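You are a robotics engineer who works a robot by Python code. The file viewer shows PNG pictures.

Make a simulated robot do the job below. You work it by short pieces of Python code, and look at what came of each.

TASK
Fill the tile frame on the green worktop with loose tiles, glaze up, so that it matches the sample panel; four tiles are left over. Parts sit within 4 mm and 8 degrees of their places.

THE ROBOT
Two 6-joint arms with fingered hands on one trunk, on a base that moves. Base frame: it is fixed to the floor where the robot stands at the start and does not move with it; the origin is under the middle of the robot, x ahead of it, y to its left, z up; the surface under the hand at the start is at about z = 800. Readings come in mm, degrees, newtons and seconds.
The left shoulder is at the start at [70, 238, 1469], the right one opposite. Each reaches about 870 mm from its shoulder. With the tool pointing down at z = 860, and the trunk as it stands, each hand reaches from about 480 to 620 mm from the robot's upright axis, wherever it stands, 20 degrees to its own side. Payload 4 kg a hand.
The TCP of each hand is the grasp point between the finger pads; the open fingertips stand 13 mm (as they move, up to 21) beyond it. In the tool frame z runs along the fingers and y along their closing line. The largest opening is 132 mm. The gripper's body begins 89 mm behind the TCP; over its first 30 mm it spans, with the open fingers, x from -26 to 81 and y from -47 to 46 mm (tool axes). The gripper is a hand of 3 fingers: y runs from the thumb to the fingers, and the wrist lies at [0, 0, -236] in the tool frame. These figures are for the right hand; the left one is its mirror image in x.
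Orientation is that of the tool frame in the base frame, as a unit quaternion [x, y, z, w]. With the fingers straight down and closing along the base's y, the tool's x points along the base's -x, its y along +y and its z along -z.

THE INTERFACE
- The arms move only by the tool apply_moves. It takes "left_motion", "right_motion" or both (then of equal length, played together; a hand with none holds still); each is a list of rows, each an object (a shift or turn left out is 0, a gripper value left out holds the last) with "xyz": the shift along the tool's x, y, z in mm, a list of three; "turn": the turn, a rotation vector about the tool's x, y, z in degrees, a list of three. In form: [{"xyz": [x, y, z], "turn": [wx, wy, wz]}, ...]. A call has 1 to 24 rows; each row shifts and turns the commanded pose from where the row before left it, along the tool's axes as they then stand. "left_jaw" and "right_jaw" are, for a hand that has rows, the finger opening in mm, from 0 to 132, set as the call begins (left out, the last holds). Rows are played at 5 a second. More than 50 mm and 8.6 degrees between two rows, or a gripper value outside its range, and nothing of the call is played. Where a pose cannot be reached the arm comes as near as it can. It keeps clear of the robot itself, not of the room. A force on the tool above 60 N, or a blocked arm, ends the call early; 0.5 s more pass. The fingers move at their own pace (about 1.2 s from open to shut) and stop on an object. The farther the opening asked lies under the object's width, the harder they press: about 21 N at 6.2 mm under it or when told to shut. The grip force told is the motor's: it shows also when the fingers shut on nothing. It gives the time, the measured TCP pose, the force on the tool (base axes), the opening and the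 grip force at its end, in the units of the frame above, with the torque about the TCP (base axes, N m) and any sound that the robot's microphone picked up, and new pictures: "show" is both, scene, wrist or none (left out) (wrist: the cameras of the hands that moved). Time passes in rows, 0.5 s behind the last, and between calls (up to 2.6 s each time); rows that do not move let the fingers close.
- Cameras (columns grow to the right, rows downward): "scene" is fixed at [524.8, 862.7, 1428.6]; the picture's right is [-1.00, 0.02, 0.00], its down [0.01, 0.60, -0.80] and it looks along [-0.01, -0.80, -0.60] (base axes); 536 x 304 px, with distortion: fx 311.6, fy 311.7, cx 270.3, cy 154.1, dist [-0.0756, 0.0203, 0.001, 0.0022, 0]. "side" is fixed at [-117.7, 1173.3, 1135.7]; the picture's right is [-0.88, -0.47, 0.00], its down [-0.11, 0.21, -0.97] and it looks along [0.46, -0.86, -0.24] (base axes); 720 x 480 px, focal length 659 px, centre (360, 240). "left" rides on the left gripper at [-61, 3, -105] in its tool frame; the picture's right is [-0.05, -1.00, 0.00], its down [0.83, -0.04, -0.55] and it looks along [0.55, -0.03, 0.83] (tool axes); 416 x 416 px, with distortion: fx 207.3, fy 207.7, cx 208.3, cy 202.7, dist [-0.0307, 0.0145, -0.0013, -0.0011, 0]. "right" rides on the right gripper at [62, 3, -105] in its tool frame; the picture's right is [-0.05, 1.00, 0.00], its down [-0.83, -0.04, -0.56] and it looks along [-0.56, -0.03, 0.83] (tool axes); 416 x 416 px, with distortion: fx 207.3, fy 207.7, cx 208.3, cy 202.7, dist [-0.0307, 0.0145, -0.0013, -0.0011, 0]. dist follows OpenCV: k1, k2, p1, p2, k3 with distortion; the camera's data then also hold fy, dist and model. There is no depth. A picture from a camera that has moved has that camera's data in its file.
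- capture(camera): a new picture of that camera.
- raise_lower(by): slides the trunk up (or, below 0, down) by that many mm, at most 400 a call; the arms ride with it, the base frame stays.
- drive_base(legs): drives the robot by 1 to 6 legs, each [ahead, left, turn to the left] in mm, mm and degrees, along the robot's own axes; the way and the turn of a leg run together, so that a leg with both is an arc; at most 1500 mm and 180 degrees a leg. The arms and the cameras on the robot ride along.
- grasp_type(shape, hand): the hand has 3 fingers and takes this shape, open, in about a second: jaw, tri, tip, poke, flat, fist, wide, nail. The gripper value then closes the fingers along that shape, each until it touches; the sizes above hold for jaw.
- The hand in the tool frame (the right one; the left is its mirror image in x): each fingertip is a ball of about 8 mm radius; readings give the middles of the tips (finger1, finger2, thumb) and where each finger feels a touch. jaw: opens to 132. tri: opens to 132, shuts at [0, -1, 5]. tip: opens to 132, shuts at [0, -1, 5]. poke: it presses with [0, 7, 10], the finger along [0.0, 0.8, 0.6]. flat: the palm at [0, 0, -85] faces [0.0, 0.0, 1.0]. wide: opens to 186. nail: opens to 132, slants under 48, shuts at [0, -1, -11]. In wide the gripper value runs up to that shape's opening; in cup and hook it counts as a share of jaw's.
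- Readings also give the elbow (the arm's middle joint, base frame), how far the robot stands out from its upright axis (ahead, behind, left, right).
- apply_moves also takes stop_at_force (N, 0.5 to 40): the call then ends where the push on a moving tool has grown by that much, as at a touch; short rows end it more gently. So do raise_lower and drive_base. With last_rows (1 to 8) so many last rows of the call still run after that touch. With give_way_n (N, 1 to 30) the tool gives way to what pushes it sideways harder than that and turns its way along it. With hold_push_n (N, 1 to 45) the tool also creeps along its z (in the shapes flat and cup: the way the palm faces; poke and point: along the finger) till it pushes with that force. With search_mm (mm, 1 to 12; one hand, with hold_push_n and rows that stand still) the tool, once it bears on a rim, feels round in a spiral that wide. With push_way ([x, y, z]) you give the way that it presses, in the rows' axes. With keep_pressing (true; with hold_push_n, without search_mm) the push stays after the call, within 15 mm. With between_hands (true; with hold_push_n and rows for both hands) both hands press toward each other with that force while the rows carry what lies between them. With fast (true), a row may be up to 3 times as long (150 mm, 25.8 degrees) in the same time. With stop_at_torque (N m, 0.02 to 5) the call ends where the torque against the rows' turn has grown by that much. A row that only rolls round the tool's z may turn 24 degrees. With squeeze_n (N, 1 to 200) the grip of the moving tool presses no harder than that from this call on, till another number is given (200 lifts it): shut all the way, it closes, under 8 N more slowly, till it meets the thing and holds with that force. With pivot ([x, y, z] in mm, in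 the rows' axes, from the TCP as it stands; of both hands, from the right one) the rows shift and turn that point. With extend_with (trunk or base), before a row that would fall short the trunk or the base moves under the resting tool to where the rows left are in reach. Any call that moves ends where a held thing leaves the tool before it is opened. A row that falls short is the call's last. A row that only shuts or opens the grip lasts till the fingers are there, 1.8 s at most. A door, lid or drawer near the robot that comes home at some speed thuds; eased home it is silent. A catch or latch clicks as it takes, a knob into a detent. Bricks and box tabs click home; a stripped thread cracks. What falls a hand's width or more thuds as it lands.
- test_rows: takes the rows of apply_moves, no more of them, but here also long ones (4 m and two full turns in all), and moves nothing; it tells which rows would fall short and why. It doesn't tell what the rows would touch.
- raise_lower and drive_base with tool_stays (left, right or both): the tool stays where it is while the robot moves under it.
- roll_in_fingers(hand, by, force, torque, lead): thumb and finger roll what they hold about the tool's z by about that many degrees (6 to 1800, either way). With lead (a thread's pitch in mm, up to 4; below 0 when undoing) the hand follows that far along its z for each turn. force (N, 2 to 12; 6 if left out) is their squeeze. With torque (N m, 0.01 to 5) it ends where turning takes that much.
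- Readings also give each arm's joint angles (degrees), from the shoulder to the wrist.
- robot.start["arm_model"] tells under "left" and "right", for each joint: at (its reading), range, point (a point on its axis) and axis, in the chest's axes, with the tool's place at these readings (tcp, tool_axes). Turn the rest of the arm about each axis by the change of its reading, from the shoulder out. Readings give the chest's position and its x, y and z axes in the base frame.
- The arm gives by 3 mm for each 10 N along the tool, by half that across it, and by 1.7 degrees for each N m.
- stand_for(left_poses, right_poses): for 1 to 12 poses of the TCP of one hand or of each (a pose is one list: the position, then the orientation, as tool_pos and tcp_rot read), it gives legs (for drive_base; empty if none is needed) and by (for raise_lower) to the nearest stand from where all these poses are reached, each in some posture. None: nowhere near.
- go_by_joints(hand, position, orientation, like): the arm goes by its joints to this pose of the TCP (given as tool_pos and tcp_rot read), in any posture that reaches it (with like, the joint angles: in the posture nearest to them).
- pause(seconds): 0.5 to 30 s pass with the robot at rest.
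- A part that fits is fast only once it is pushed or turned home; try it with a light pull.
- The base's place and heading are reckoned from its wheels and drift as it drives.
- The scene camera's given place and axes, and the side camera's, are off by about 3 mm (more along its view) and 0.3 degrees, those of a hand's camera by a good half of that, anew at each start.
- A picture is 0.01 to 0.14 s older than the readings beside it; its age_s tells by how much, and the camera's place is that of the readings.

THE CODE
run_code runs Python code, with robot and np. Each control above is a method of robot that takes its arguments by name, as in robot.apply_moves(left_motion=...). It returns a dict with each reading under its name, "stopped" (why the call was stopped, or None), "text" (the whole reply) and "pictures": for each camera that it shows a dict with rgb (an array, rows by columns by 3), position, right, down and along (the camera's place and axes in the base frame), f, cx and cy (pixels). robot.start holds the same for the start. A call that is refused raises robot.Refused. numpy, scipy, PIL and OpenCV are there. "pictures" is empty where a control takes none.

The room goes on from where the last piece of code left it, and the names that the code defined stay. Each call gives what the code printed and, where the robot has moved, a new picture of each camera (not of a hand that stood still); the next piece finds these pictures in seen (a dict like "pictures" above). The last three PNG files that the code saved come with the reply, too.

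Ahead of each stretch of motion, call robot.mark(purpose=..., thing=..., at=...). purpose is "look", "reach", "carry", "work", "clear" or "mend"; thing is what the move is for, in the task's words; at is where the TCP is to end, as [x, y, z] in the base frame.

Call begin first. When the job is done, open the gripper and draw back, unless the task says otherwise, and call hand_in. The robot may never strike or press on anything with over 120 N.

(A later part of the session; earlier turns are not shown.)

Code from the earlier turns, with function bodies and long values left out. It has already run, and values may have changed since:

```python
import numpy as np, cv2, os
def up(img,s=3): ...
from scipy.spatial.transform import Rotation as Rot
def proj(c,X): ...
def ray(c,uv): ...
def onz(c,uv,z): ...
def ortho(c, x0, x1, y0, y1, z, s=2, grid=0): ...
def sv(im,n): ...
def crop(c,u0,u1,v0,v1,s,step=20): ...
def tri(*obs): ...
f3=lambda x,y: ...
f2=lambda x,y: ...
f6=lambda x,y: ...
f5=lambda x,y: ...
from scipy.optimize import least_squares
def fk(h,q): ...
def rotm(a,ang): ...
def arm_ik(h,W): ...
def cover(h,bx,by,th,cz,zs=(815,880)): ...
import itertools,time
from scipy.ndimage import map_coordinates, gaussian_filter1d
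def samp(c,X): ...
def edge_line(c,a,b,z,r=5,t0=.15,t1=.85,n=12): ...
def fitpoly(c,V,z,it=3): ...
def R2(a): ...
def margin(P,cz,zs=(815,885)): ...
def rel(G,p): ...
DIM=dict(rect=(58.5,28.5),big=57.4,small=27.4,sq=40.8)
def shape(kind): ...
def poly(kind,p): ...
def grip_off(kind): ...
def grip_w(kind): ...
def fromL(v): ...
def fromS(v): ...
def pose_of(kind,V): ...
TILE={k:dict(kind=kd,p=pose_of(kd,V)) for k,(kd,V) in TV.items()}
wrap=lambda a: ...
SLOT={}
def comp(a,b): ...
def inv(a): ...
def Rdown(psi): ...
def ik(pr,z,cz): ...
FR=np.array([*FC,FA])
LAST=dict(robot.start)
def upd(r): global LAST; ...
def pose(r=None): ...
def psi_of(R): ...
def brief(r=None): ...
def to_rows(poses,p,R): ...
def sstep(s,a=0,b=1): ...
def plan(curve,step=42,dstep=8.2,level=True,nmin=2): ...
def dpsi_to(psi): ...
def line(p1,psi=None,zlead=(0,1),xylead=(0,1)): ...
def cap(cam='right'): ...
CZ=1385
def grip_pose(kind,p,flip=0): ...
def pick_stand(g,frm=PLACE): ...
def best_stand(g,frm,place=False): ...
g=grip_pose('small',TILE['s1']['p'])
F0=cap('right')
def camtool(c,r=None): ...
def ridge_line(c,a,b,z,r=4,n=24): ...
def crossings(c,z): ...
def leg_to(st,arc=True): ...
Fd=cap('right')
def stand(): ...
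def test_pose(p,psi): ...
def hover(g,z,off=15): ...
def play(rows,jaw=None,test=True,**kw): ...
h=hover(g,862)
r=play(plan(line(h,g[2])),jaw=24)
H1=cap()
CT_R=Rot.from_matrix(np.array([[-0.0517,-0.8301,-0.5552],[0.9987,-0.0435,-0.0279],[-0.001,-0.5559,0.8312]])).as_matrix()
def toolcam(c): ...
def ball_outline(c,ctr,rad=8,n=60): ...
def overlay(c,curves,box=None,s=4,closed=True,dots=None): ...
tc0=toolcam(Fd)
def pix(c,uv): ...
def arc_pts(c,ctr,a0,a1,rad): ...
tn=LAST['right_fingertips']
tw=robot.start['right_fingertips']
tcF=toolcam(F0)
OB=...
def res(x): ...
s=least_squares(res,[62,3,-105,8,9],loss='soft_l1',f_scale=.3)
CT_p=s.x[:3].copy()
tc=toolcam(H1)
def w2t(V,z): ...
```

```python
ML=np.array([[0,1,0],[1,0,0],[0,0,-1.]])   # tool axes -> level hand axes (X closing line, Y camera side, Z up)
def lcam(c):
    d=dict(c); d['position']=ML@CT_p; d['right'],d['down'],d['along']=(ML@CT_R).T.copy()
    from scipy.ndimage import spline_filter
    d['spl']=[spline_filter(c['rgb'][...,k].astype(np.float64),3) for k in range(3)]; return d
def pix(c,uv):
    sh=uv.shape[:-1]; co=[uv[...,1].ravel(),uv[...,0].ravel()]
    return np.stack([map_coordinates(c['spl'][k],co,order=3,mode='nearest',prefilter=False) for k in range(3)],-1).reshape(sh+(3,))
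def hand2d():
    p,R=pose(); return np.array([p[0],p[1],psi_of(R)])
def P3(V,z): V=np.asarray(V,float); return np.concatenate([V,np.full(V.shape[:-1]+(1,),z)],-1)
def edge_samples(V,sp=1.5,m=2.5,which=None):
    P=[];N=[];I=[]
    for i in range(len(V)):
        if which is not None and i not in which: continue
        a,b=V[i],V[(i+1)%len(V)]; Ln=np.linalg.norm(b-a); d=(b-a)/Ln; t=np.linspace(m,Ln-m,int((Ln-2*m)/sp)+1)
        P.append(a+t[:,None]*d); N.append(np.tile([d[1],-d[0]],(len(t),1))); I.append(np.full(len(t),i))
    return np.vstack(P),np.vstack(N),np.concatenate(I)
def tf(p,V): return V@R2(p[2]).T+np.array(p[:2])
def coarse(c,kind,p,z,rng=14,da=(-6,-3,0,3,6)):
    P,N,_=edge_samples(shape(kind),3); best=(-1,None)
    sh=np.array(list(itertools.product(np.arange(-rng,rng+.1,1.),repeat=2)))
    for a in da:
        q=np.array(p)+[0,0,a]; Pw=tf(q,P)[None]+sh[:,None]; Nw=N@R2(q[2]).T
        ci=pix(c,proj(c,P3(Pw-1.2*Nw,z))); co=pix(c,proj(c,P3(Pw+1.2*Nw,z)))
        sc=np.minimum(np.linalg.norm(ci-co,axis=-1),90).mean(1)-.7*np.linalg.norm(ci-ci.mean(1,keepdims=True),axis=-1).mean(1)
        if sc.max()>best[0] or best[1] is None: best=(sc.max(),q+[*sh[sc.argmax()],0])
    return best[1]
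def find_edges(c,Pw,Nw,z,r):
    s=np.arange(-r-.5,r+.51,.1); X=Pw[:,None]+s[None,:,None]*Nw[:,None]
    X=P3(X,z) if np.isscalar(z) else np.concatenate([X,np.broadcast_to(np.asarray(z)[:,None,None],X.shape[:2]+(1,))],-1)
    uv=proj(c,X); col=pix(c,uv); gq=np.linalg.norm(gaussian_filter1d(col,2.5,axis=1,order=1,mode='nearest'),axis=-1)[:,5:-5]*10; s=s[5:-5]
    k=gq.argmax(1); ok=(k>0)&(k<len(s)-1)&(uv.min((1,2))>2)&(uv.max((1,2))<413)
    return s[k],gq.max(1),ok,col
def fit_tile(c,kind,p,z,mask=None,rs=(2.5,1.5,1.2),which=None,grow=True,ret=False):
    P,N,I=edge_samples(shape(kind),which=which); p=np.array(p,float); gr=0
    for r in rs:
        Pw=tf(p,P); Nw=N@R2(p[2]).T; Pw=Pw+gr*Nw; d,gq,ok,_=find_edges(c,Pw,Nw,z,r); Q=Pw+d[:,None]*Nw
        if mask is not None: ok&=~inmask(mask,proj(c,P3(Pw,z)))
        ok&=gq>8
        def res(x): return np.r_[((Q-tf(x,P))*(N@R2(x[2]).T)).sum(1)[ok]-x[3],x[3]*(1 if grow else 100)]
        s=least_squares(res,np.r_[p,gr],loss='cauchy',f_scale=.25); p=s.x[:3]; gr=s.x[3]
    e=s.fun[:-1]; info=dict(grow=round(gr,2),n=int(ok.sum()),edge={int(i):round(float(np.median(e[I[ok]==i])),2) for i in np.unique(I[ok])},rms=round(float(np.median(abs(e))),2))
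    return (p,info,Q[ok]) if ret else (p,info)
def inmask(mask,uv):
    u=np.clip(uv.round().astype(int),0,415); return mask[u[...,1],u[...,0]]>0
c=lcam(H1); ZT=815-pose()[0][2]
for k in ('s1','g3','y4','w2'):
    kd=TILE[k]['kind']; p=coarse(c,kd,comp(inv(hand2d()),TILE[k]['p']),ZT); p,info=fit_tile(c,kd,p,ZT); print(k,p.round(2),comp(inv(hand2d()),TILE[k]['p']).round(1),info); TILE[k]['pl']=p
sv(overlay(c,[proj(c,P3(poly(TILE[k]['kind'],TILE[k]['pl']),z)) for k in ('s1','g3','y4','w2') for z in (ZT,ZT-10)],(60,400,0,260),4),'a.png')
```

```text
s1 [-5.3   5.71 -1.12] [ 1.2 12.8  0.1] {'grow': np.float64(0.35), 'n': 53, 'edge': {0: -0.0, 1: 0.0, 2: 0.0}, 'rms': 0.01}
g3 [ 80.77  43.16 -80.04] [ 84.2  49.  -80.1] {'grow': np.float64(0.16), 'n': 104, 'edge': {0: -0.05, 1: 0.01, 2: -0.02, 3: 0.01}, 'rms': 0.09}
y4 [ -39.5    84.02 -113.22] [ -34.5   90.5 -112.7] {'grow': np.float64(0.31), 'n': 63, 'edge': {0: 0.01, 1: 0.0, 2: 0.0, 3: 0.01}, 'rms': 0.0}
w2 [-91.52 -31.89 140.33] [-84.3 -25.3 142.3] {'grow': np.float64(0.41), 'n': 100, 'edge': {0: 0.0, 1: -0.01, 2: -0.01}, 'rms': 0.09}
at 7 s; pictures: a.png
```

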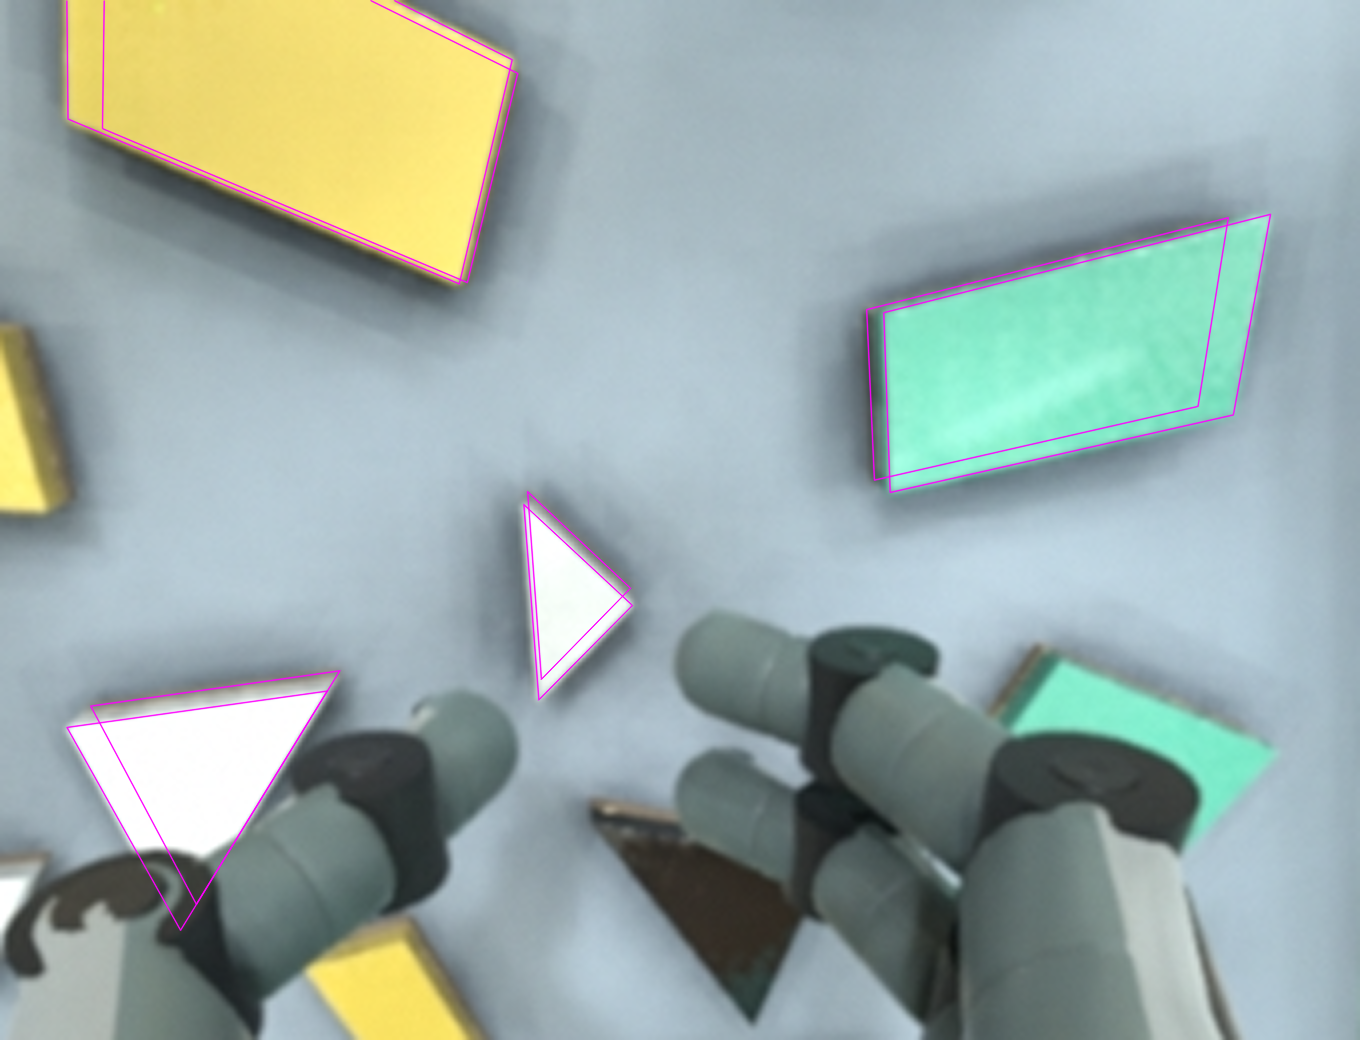

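```python
def grip_w(kind):
    if kind=='rect': return DIM['rect'][1]
    if kind=='sq': return DIM['sq']
    return DIM[kind]/np.sqrt(2)-8.7
def grip_off(kind):
    return 0. if kind in('rect','sq') else -DIM[kind]/np.sqrt(2)/3+grip_w(kind)/2
def rel_curve(d,dz,xyend=1.,zstart=0.):
    """d=(X,Y,angle) in level hand axes"""
    p0,R0=pose(); v=R2(psi_of(R0))@np.array(d[:2],float)
    fx=(lambda s:s) if xyend>=1 else (lambda s:1-(1-min(s/xyend,1))**2)
    return lambda s:(p0+np.r_[v*fx(s),dz*s],d[2]*fx(s))
def mv(d,dz,xyend=1.,step=30,level=False,nmin=2,**kw): return play(plan(rel_curve(d,dz,xyend),step=step,level=level,nmin=nmin),**kw)
def tgt(d,dz):
    p0,R0=pose(); return (p0+np.r_[R2(psi_of(R0))@np.array(d[:2],float),dz]).round(1).tolist()
d=grip_pose('small',TILE['s1']['pl']); print(d)
robot.mark(purpose='reach',thing='small white triangle tile',at=tgt(d,-45))
r=mv(d,-38,xyend=.75,step=16); brief(); H2=cap(); c=lcam(H2)
pl=comp(inv(d),TILE['s1']['pl'])
for z in (ZT+36,ZT+38,ZT+40):
    print(z,fit_tile(c,'small',pl,z),pl)
sv(overlay(c,[proj(c,P3(poly('small',pl),z)) for z in (ZT+38,ZT+28)],(140,290,110,260),7),'a.png')
```

```text
[-6.41984747  5.72706277 -1.12409387]
t 8.4 p [482.9 283.6 824.6] psi 62.57 zaxis [0. 0.] F [-0.8, -0.2, 0.3] w 23.4 gf 0.0 base [-1.4, 53.0, 45.5] cz 1384.3
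-12.200000000000045 (array([ 1.58516986, -1.67502126,  0.16636747]), {'grow': np.float64(0.48), 'n': 51, 'edge': {0: -0.01, 1: 0.01, 2: -0.01}, 'rms': 0.08}) [1.12087903 0.         0.        ]
-10.200000000000045 (array([ 1.58788466, -0.61368193,  0.18130881]), {'grow': np.float64(0.34), 'n': 51, 'edge': {0: -0.0, 1: 0.01, 2: -0.01}, 'rms': 0.09}) [1.12087903 0.         0.        ]
-8.200000000000045 (array([1.59139044, 0.43464582, 0.19421231]), {'grow': np.float64(0.19), 'n': 51, 'edge': {0: -0.01, 1: 0.01, 2: 0.0}, 'rms': 0.09}) [1.12087903 0.         0.        ]
at 8 s; pictures: scene, right, side, a.png
```

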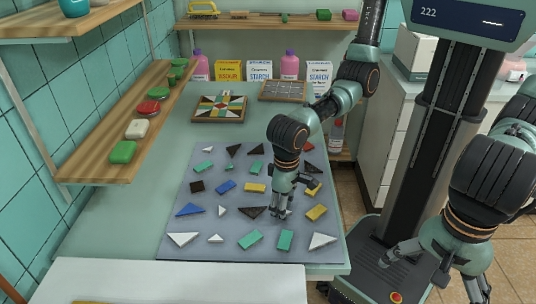

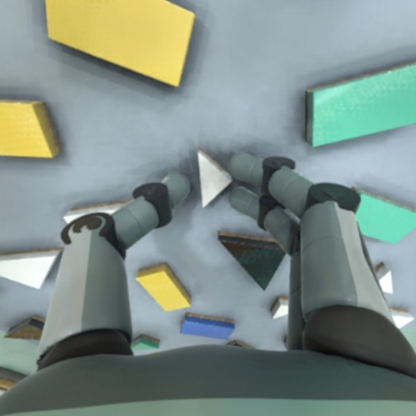

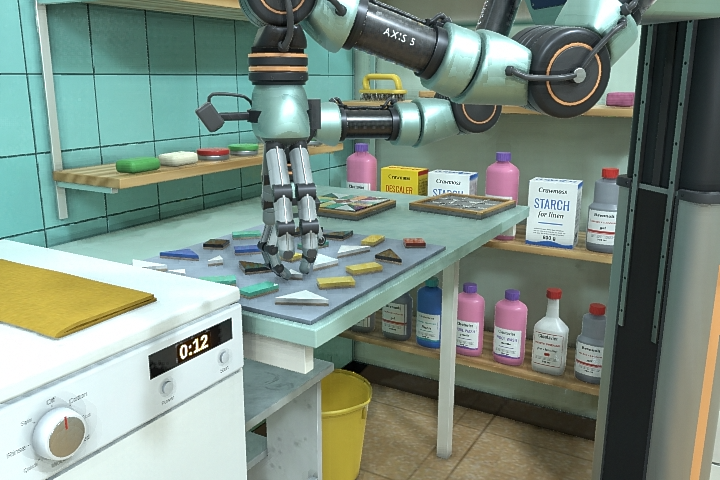

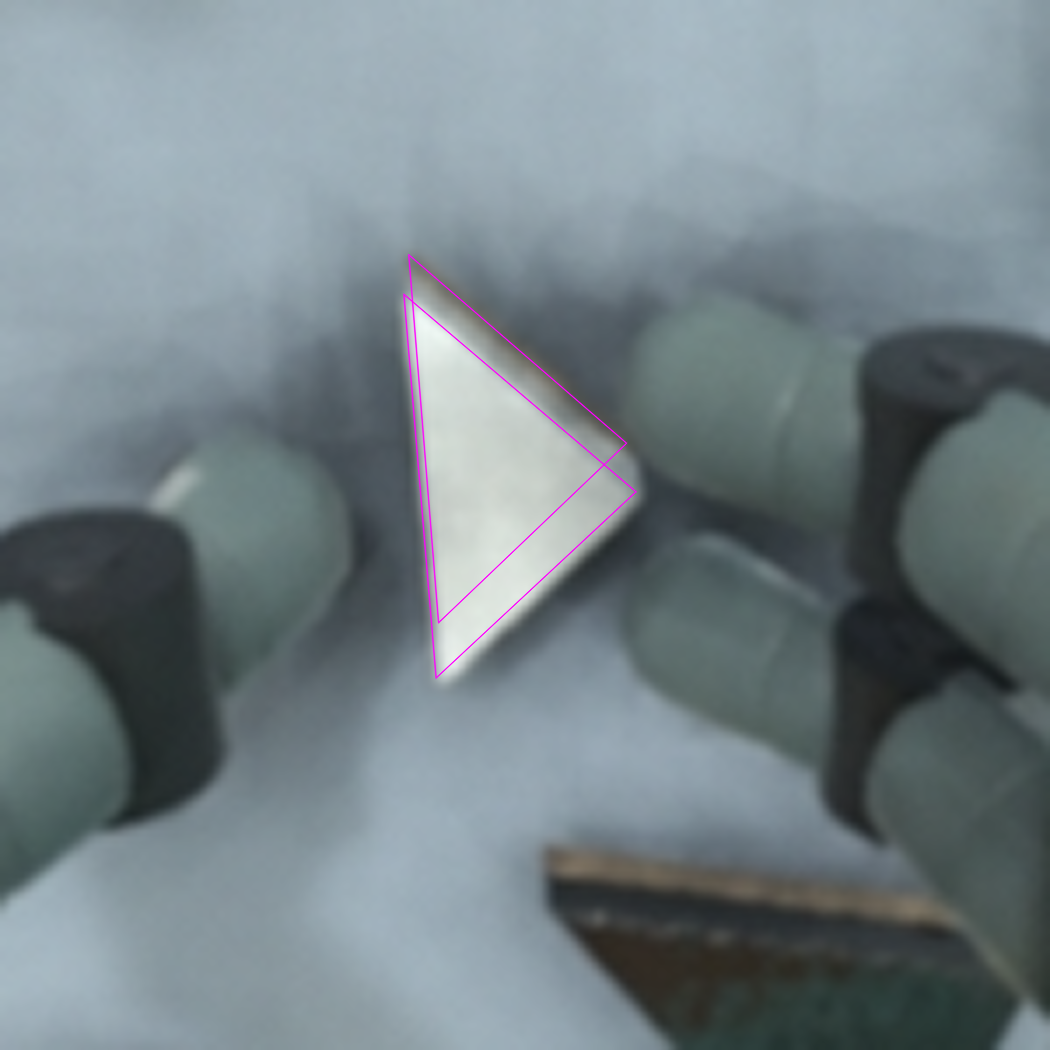

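```python
c1,c2=lcam(H1),lcam(H2)
for z in (-46,-48,-50,-52):
    o=[]
    for k in ('s1','g3','y4'):
        kd=TILE[k]['kind']; p1=TILE[k]['pl'].copy(); cp=c1['position']; p1[:2]=cp[:2]+(p1[:2]-cp[:2])*(cp[2]-z)/(cp[2]-ZT)
        p1,i1=fit_tile(c1,kd,p1,z); p2,i2=fit_tile(c2,kd,comp(inv(d),p1),z+38); o.append((k,(comp(d,p2)-p1).round(2).tolist(),float(i1['grow']),float(i2['grow'])))
    print(z,o)
rows=[{'xyz':[0,0,1.5]} for i in range(8)]; rows[0]['xyz']=[-0.2,0.4,1.5]
r=play(rows,stop_at_force=2); brief(); print(r['text'][:300]); print(r['right_fingertips'],{k:v for k,v in r.items() if 'touch' in k})
H3=cap()
```

```text
-46 [('s1', [0.38, -0.26, 0.17], 0.23, 0.18), ('g3', [0.59, 0.19, 0.3], -0.08, -0.0), ('y4', [0.31, -0.21, 0.13], -0.03, -0.11)]
-48 [('s1', [0.45, -0.59, 0.18], 0.34, 0.32), ('g3', [0.78, -0.05, 0.31], 0.14, 0.23), ('y4', [0.25, -0.17, 0.09], 0.28, 0.3)]
-50 [('s1', [0.52, -0.94, 0.15], 0.45, 0.47), ('g3', [0.99, -0.27, 0.35], 0.39, 0.51), ('y4', [0.19, 0.02, 0.2], 0.57, 0.83)]
-52 [('s1', [0.59, -1.29, 0.09], 0.55, 0.6), ('g3', [1.16, -0.53, 0.29], 0.63, 0.73), ('y4', [0.12, 0.05, 0.15], 1.02, 1.38)]
STOPPED: stopped in row 4 (right hand): the force on the tool changed by as much as was asked; the commanded pose now lies on the row's line, as far along as the tool got
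t 9.7 p [482.1 284.1 822.9] psi 62.57 zaxis [0. 0.] F [-0.5, 0.3, 0.9] w 23.7 gf 0.0 base [-1.4, 53.0, 45.5] cz 1384.2
clock: 9.7
left_tool_pos: [282.2, 606.4, 979.4]
left_tcp_rot: [-0.386, 0.923, 0.0, -0.001]
left_contact_force: [-0.2, 0.6, -0.1]
left_moment: [-0.02, 0.03, 0.02]
left_gripper_width: 132.1
left_gripper_force: 0.0
left_shape: jaw
left_fingertips: [[-12.5, 73.6, 5.4], [11.7, 74.0, 4.7], [0.0, -74.8, 3.
[[12.0, 20.8, 5.1], [-11.8, 20.1, 5.0], [0.2, -20.8, 3.2]] {}
at 10 s; pictures: scene, side
```

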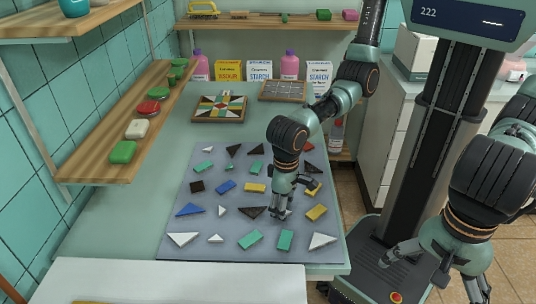

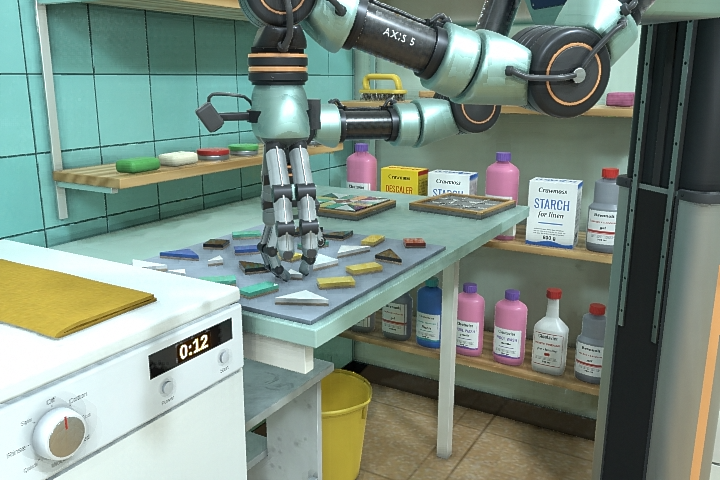

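```python
c3=lcam(H3); cd=lcam(Fd)
print(H1['position'],H2['position'],H3['position'],Fd['position'])
# scale-free: height of each picture relative to H1 from the tiles' layout
def layout(c,z,guess,keys,crs=False):
    o={}
    for k in keys:
        p=guess[k]
        if crs: p=coarse(c,TILE[k]['kind'],p,z)
        o[k]=fit_tile(c,TILE[k]['kind'],p,z)[0]
    return o
def simil(A,B):
    a=A[:,0]+1j*A[:,1]; b=B[:,0]+1j*B[:,1]; a0=a-a.mean(); b0=b-b.mean(); s=(np.conj(a0)@b0)/(np.conj(a0)@a0); return abs(s),np.degrees(np.angle(s)),np.abs(b0-s*a0).round(2)
keys=('s1','g3','y4'); l1={k:TILE[k]['pl'] for k in keys}
l2=layout(c2,ZT+38,{k:comp(inv(d),l1[k]) for k in keys},keys); l3=layout(c3,ZT+41,l2,keys)
for l,z in ((l2,ZT+38),(l3,ZT+41)):
    s=simil(np.array([l[k] for k in keys]),np.array([l1[k] for k in keys])); print(s,'top z in hand axes',c1['position'][2]-(c1['position'][2]-z)*s[0])
hd=np.array([601.1,210.4,135.54]); h1=np.array([490.1,287.9,63.65]); zd=815-982.7
keys2=('s1','y2','g1','b')
ld={k:fit_tile(cd,TILE[k]['kind'],coarse(cd,TILE[k]['kind'],comp(inv(hd),TILE[k]['p']),zd),zd) for k in ('s1','y2','w2','s2','g4')}
for k in ld: print(k,comp(hd,ld[k][0]).round(1),TILE[k]['p'].round(1),ld[k][1])
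print('s1 from H1',comp(h1,l1['s1']))
sv(overlay(c3,[proj(c3,P3(poly(TILE[k]['kind'],l3[k]),z)) for k in keys for z in (ZT+41,ZT+31)],(140,416,60,260),5),'a.png')
sv(np.hstack([crop(seen['side'],255,325,235,295,10,10),crop(seen['scene'],255,315,180,240,10,10)]),'b.png')
r=robot.pause(seconds=.5); print(r['right_contact_force'],r['right_tool_pos'],r['right_moment']); print(r['text'])
```

```text
[435.1 318.5 967.7] [428.6 315.  929.2] [430.1 316.4 926.5] [ 555.1  169.6 1087.2]
(np.float64(0.9950365759727685), np.float64(-1.2489863708947904), array([0.12, 0.08, 0.09])) top z in hand axes -9.62164276318218
(np.float64(0.9949772646058476), np.float64(-1.249539934751528), array([0.15, 0.1 , 0.11])) top z in hand axes -6.629799781020438
s1 [481.4 287.1  62.6] [479.1 294.6  63.7] {'grow': np.float64(0.38), 'n': 53, 'edge': {0: -0.01, 1: -0.01, 2: 0.0}, 'rms': 0.01}
y2 [561.6 190.5  80. ] [560.7 198.   81.3] {'grow': np.float64(0.14), 'n': 104, 'edge': {0: -0.0, 1: 0.0, 2: -0.0, 3: 0.0}, 'rms': 0.1}
w2 [ 477.1  194.5 -156. ] [ 475.3  201.1 -154.1] {'grow': np.float64(0.11), 'n': 88, 'edge': {0: 0.0, 1: -0.01, 2: 0.01}, 'rms': 0.01}
s2 [ 650.7  279.2 -173.5] [ 648.6  288.2 -171.4] {'grow': np.float64(0.36), 'n': 53, 'edge': {0: 0.0, 1: 0.05, 2: 0.01}, 'rms': 0.1}
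g4 [726.3  89.7 -47.7] [728.   98.4 -48.1] {'grow': np.float64(0.07), 'n': 104, 'edge': {0: -0.18, 1: 0.09, 2: -0.13, 3: 0.0}, 'rms': 0.11}
s1 from H1 [482.63562619 285.68362008  62.52590613]
[0.4, 0.1, 0.2] [482.4, 284.5, 822.9] [0.02, -0.03, -0.01]
clock: 10.2
left_tool_pos: [282.0, 606.3, 979.6]
left_tcp_rot: [-0.386, 0.923, 0.0, -0.001]
left_contact_force: [0.5, -0.4, 0.3]
left_mean force: [0.08, 0.18, -0.17]
left_moment: [-0.01, 0.01, 0.01]
left_gripper_width: 132.1
left_gripper_force: 0.0
left_shape: jaw
left_fingertips: [[-12.5, 73.6, 5.4], [11.7, 74.0, 4.7], [0.0, -74.8, 3.6]]
left_joint angles: [36.0, -6.6, 0.0, 72.8, -5.7, -108.8, 92.0]
left_elbow: [52.5, 392.7, 1147.3]
right_tool_pos: [482.4, 284.5, 822.9]
right_tcp_rot: [0.237, 0.971, 0.0, 0.0]
right_contact_force: [0.4, 0.1, 0.2]
right_mean force: [-0.05, -0.02, 0.28]
right_moment: [0.02, -0.03, -0.01]
right_gripper_width: 23.6
right_gripper_force: 0.1
right_shape: jaw
right_fingertips: [[12.0, 20.8, 5.1], [-11.8, 20.1, 5.0], [0.2, -20.8, 3.2]]
right_joint angles: [15.9, -7.5, 0.0, 74.5, -7.2, -90.3, -15.0]
right_elbow: [271.3, 48.1, 1086.6]
trunk travel left (down, up): [-831.0, 109.0]
robot x, y, heading: [-1.4, 53.0, 45.5]
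stands out: [680.0, 257.0, 298.0, 299.0]
chest position: [3.6, 54.9, 1384.2]
chest axes: [[0.7014, 0.7127, -0.0029], [-0.7127, 0.7014, 0.0], [0.002, 0.0021, 1.0]]
at 10 s; pictures: scene, side, a.png, b.png
```

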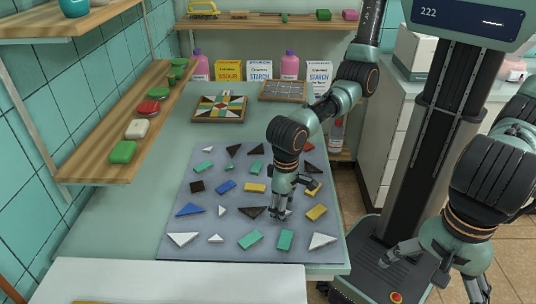

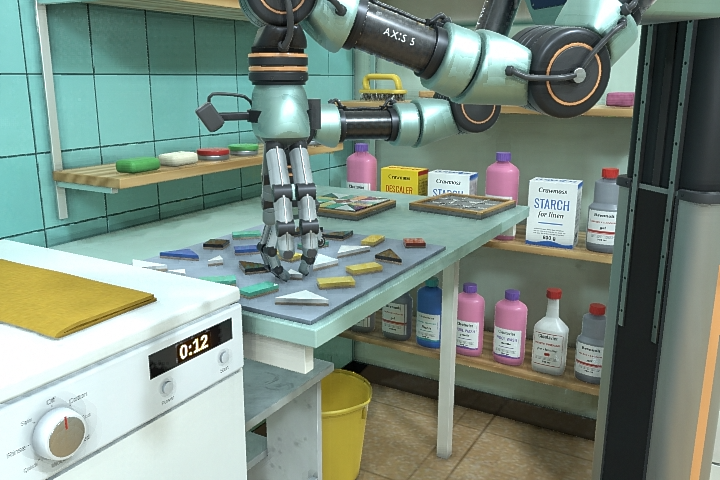

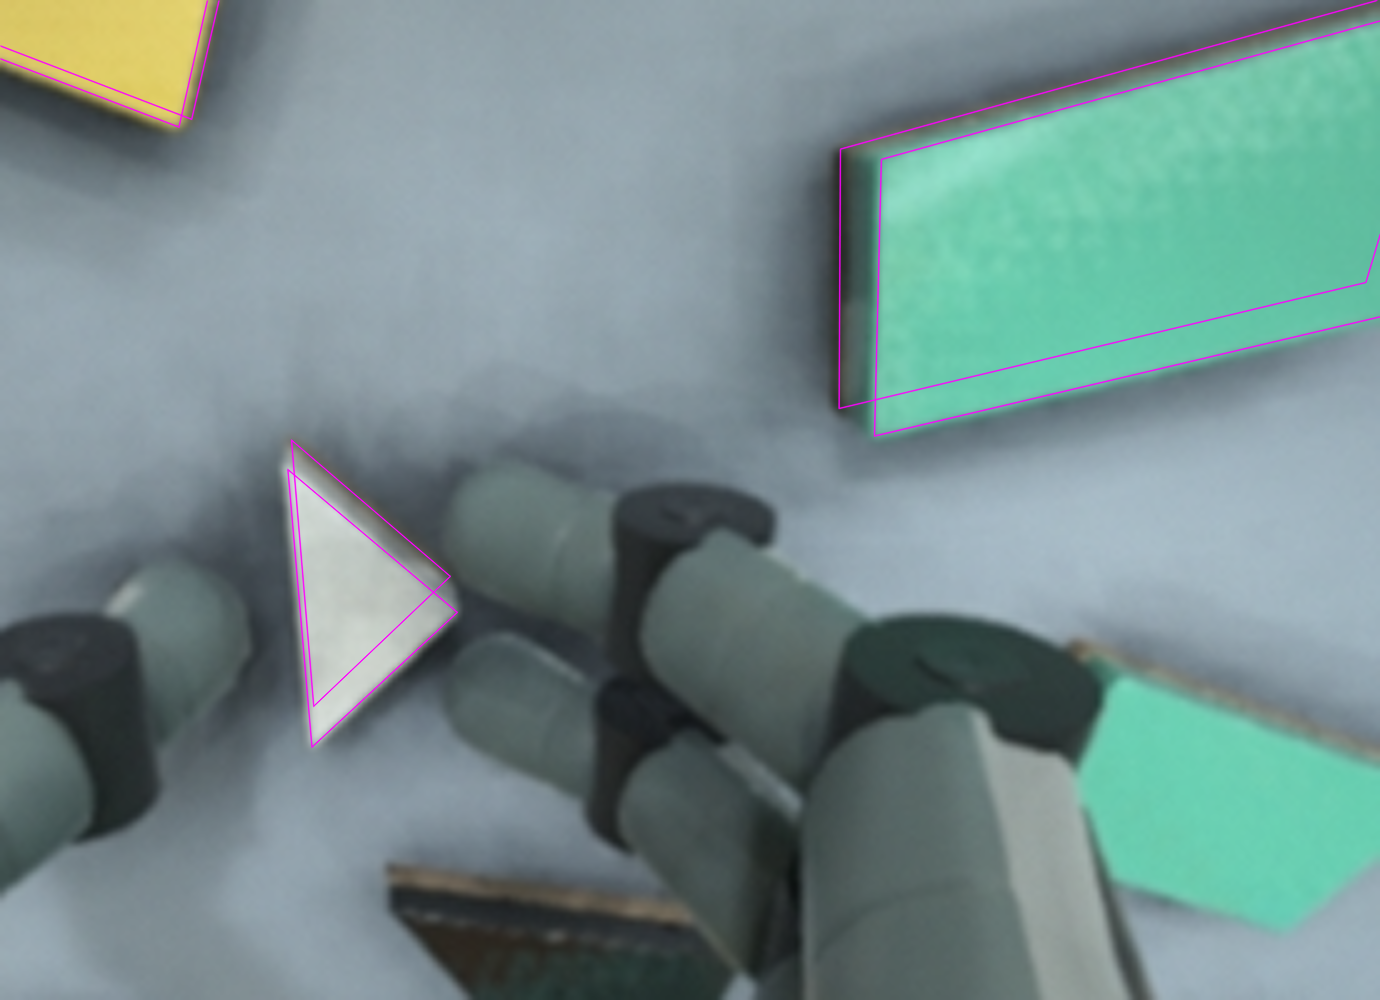

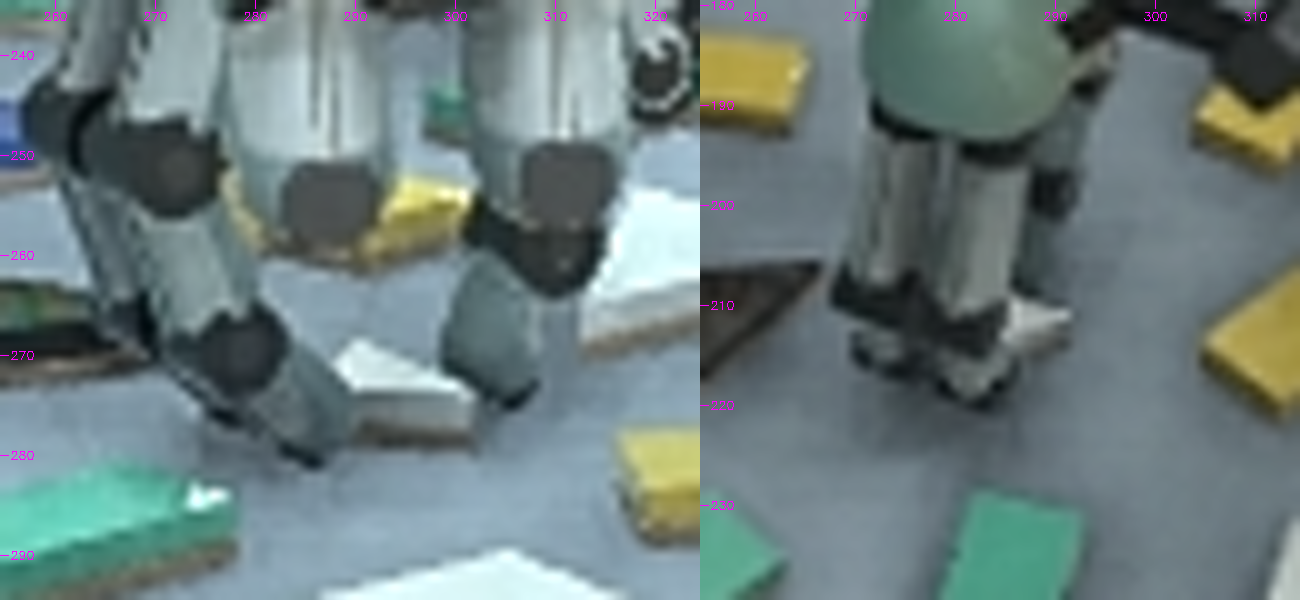

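```python
r=play([{'xyz':[0,0,.6]},{'xyz':[0,0,0]},{'xyz':[0,0,0]},{'xyz':[0,0,0]},{'xyz':[0,0,0]}],jaw=0,squeeze_n=5,test=False); brief(); print(r['right_fingertips'],{k:v for k,v in r.items() if 'touch' in k or 'mean' in k})
H4=cap(); c4=lcam(H4); S4=cap('side')
l4=layout(c4,-6.3,l3,('g3','y4')); p4,i4=fit_tile(c4,'small',l3['s1'],-6.3); print(l3,l4,p4,i4)
sv(overlay(c4,[proj(c4,P3(poly('small',p4),z)) for z in (-6.3,-16.3)]+[ball_outline(toolcam(H4),t,8) for t in r['right_fingertips']],(140,290,110,260),7),'a.png')
sv(crop(S4,255,325,235,295,12,10),'b.png')
```

```text
t 11.8 p [482.2 284.1 823.1] psi 62.34 zaxis [0.03 0.11] F [-0.1, -1.1, 2.1] w 6.0 gf 4.9 base [-1.4, 53.0, 45.5] cz 1384.3
[[11.8, 13.4, 6.1], [-12.0, 9.7, 5.2], [-0.2, -12.8, 4.0]] {'left_mean force': [0.22, 0.02, 0.17], 'right_mean force': [-0.11, -0.12, 2.73], 'right_touch': [[8.8, 9.5, 6.6], [-7.5, 4.7, 4.7], [0.4, -7.9, 8.7]]}
{'s1': array([ 1.22193145, -0.00374339,  0.10841516]), 'g3': array([ 86.86558412,  39.75310138, -78.60944159]), 'y4': array([ -34.71995085,   78.14769768, -111.97015397])} {'g3': array([ 85.70047313,  40.05091546, -78.57189563]), 'y4': array([ -34.62439085,   77.91587873, -111.97228014])} [1.11822084 0.50520022 0.98781896] {'grow': np.float64(0.22), 'n': 45, 'edge': {0: -0.01, 1: -0.02, 2: 0.0}, 'rms': 0.1}
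at 12 s; pictures: scene, right, side, a.png, b.png
```

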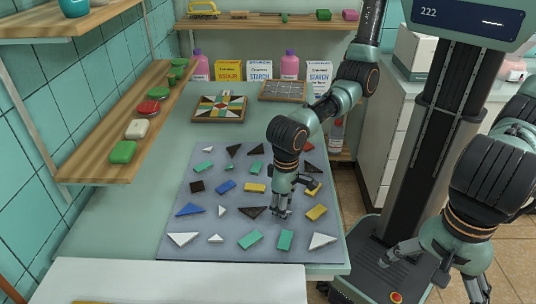

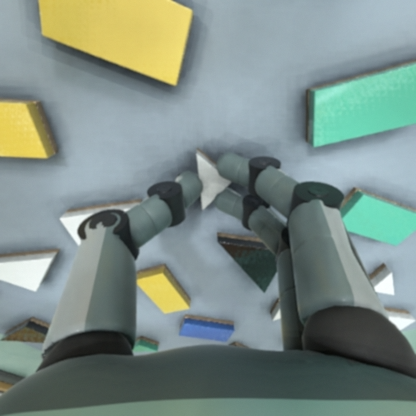

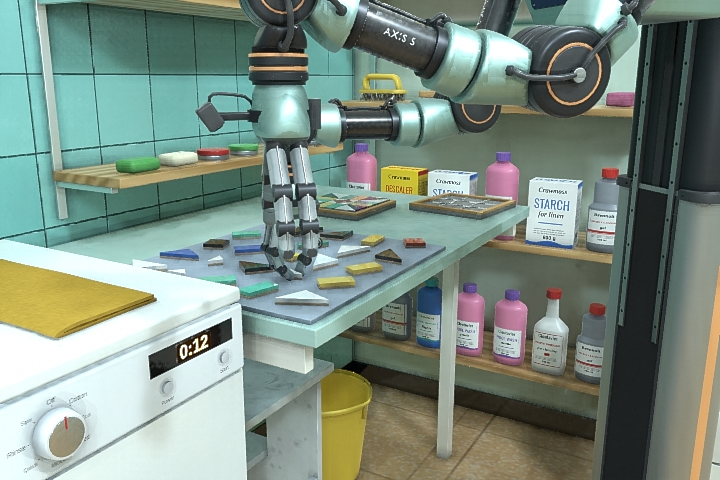

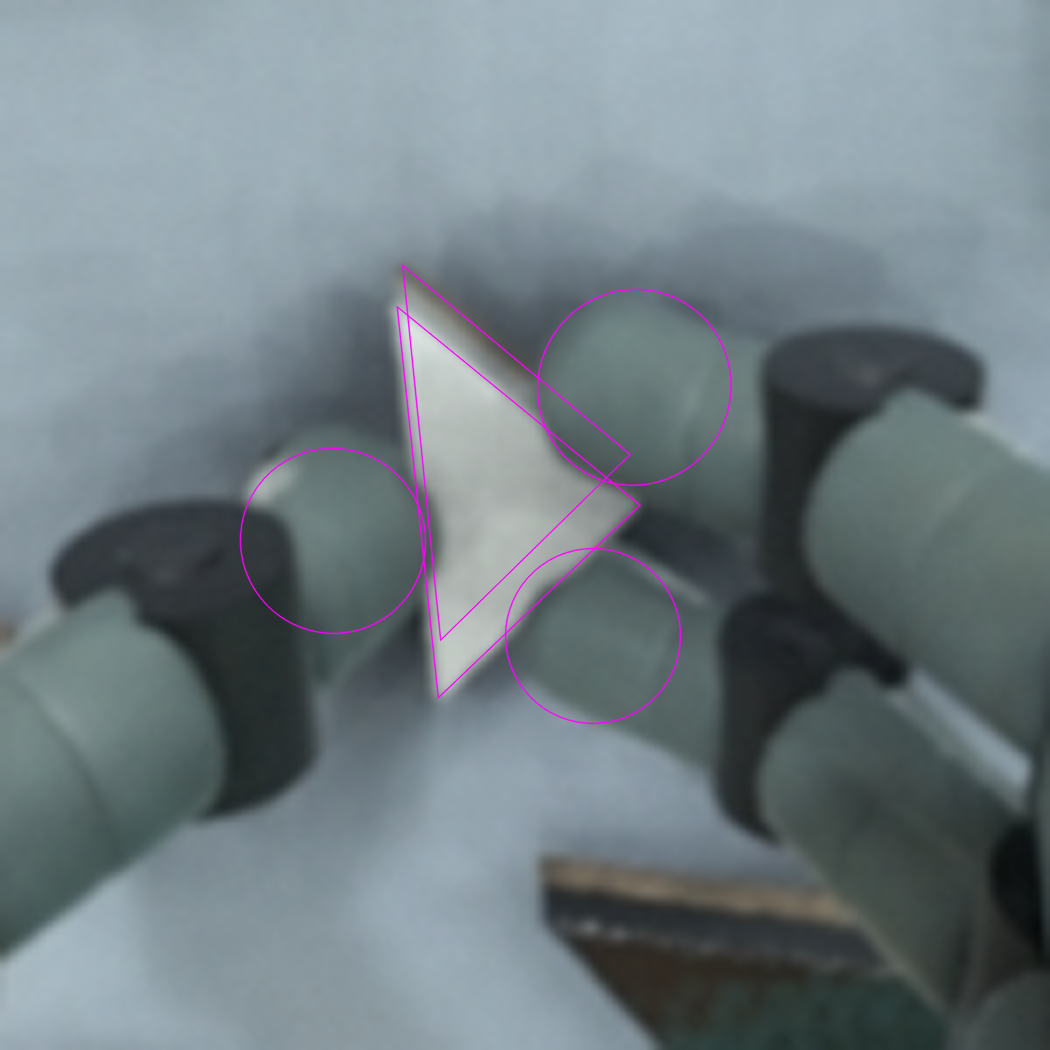

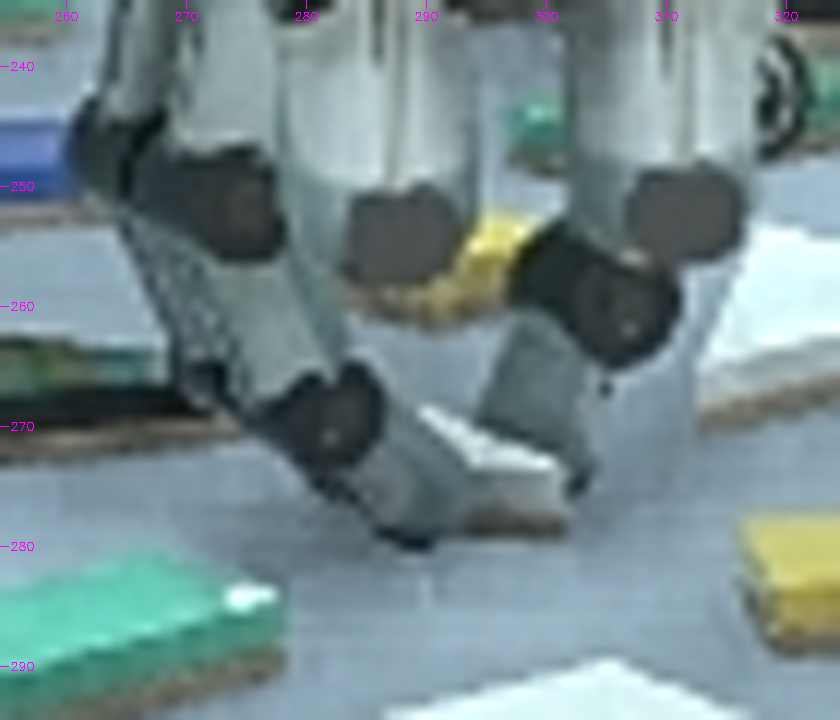

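```python
robot.mark(purpose='carry',thing='small white triangle tile',at=tgt((0,0),40))
r=play([{'xyz':[0,0,-z]} for z in (3,8,10,12,7)]); brief(); print(r['right_fingertips'],r.get('right_touch'))
H5=cap(); c5=lcam(H5); S5=cap('side')
p5,i5=fit_tile(c5,'small',p4,-6.3); print(p5,i5)
sv(overlay(c5,[proj(c5,P3(poly('small',p4),z)) for z in (-6.3,-16.3)],(140,290,110,260),7),'a.png')
sv(crop(S5,255,325,215,275,12,10),'b.png')
```

```text
t 13.2 p [481.7 283.9 861.8] psi 62.46 zaxis [0.03 0.11] F [-0.4, 0.2, 0.4] w 6.3 gf 4.6 base [-1.4, 53.0, 45.5] cz 1384.3
[[11.8, 13.4, 6.1], [-12.0, 9.7, 5.2], [-0.2, -12.8, 4.0]] [[7.0, 8.0, 4.6], [-7.4, 6.1, 4.6], [0.0, -6.0, 4.1]]
[1.28607089 0.38754604 0.95669028] {'grow': np.float64(0.13), 'n': 47, 'edge': {0: -0.06, 1: -0.09, 2: 0.03}, 'rms': 0.19}
at 13 s; pictures: scene, right, side, a.png, b.png
```

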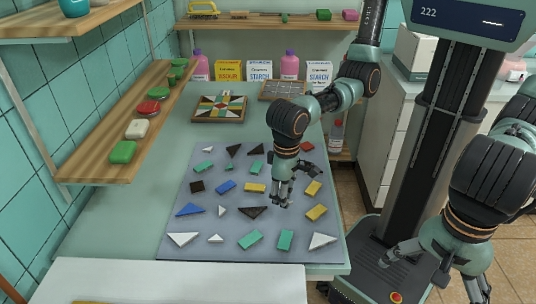

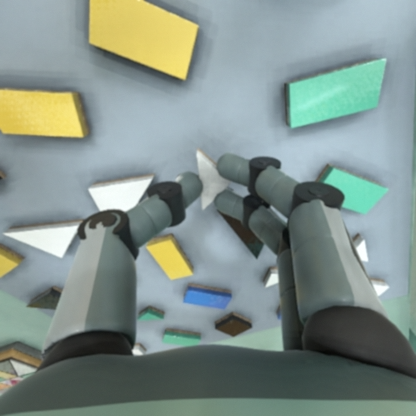

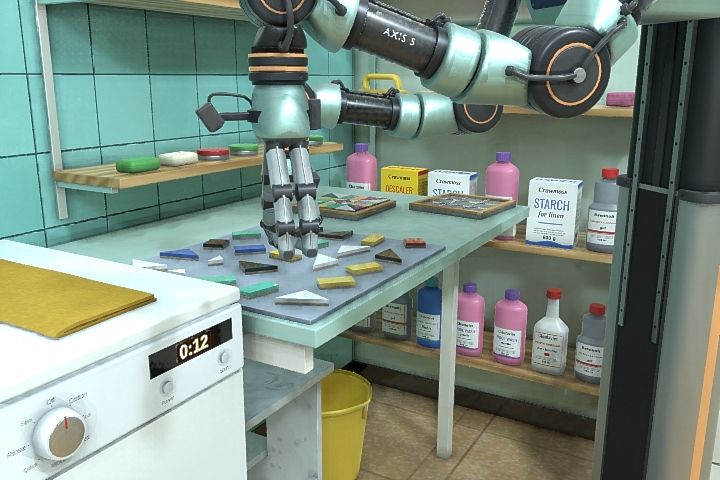

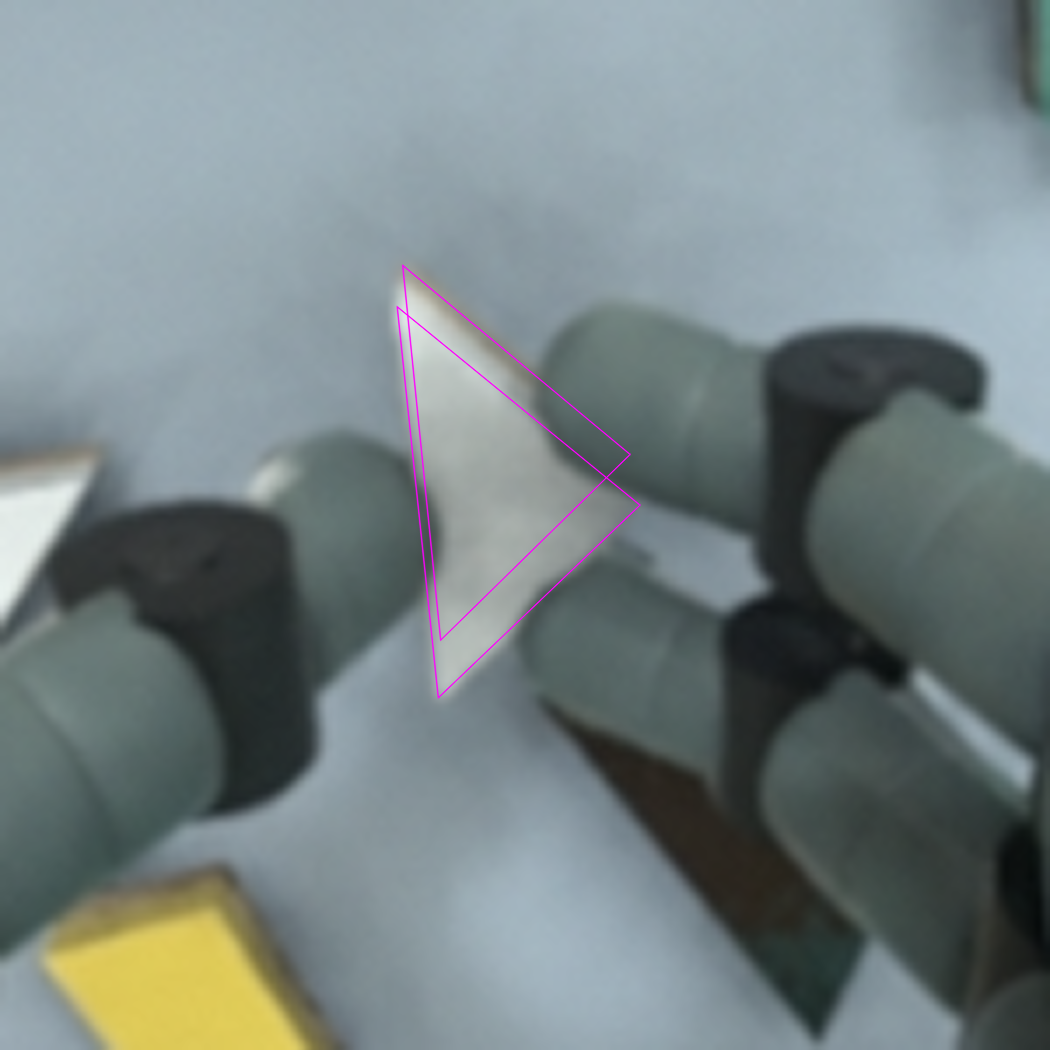

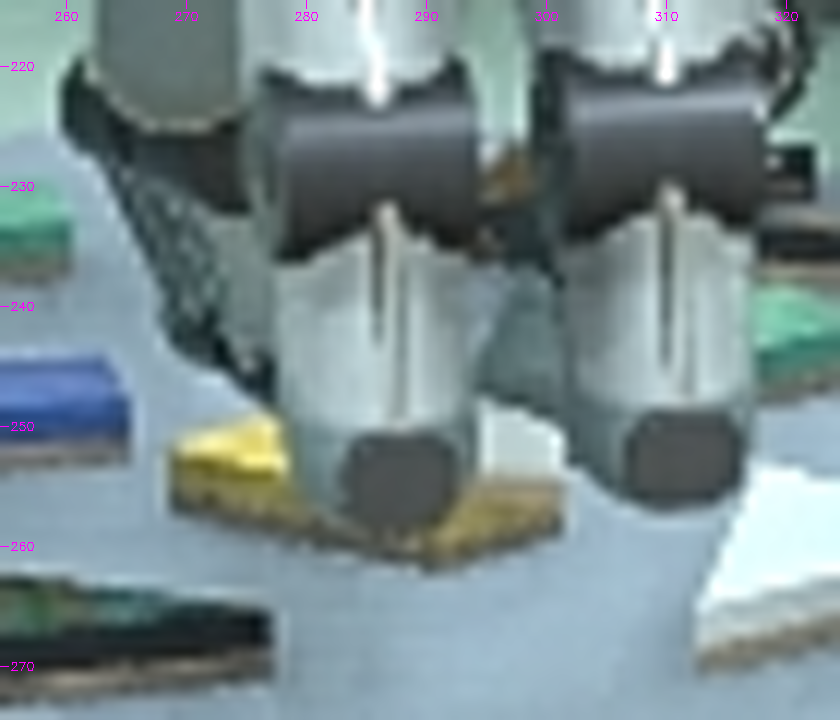

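```python
def best_stand(g,frm,place=False):
    if place: G=itertools.product(np.r_[min(frm[0],50),0,25,50],np.r_[frm[1],np.arange(-20,301,20)],np.arange(-16,31,2.))
    else: G=itertools.product(np.r_[min(frm[0],50),25,50],np.r_[frm[1],np.arange(0,421,20)],np.arange(10,75,2.))
    G=np.array(list(G),float); P=rel(G,g[:2]); ok=np.ones(len(G),bool)
    for z in (820,875):
        o=arm_ik('right',np.c_[P,np.full(len(P),z+236-CZ)])[0][1]
        ok&=(o['mg']>4)&(o['q4']>42)&(o['q2']>-4)&(o['q2']<48)&(-P[:,1]>110)
    ok&=abs(wrap(g[2]-G[:,2]+(4 if place else 0)))<152
    cost=np.hypot(np.linalg.norm(G[:,:2]-frm[:2],axis=1),5*(G[:,2]-frm[2])); cost[~ok]=1e9
    assert ok.any()
    return G[cost.argmin()]
INH=p4.copy()
g=comp(comp(FR,SLOT['S0'][1]),inv(INH)); ST=best_stand(g,stand(),True); print(g,ST,ik(comp(inv(ST),g),860,CZ))
h=hover(g,862,12)
robot.mark(purpose='carry',thing='small white triangle tile',at=h.round().tolist())
r=upd(robot.drive_base(legs=[leg_to(ST)])); brief(); print(r.get('right_touch'))
r=play(plan(line(h,g[2]))); brief(); print(r.get('right_touch'))
H6=cap(); c6=lcam(H6)
sv(up(H6['rgb'],3),'a.png')
```

```text
[ 467.17452755 -441.43093577   34.91218104] [ 3.5 20.   8. ] (array([ -1.6,  45.3,   0. ,  80.9,  45.8, -82.2, -33.4]), 32.8)
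t 15.3 p [524.8 -90.1 862.1] psi 25.32 zaxis [0.06 0.1 ] F [0.0, -0.2, 0.5] w 6.3 gf 5.1 base [-1.1, 18.2, 8.6] cz 1384.7
[[7.1, 7.6, 5.3], [-6.9, 6.3, 4.2], [0.0, -6.4, 4.4]]
t 18.3 p [ 472.9 -451.9  863.6] psi 34.87 zaxis [ 0.15 -0.21] F [-0.1, 0.9, 0.3] w 6.6 gf 4.9 base [-1.1, 18.2, 8.6] cz 1384.7
[[7.2, 8.1, 5.3], [-6.6, 5.6, 5.1], [0.1, -5.4, 3.9]]
at 18 s; pictures: scene, right, left, side, a.png
```

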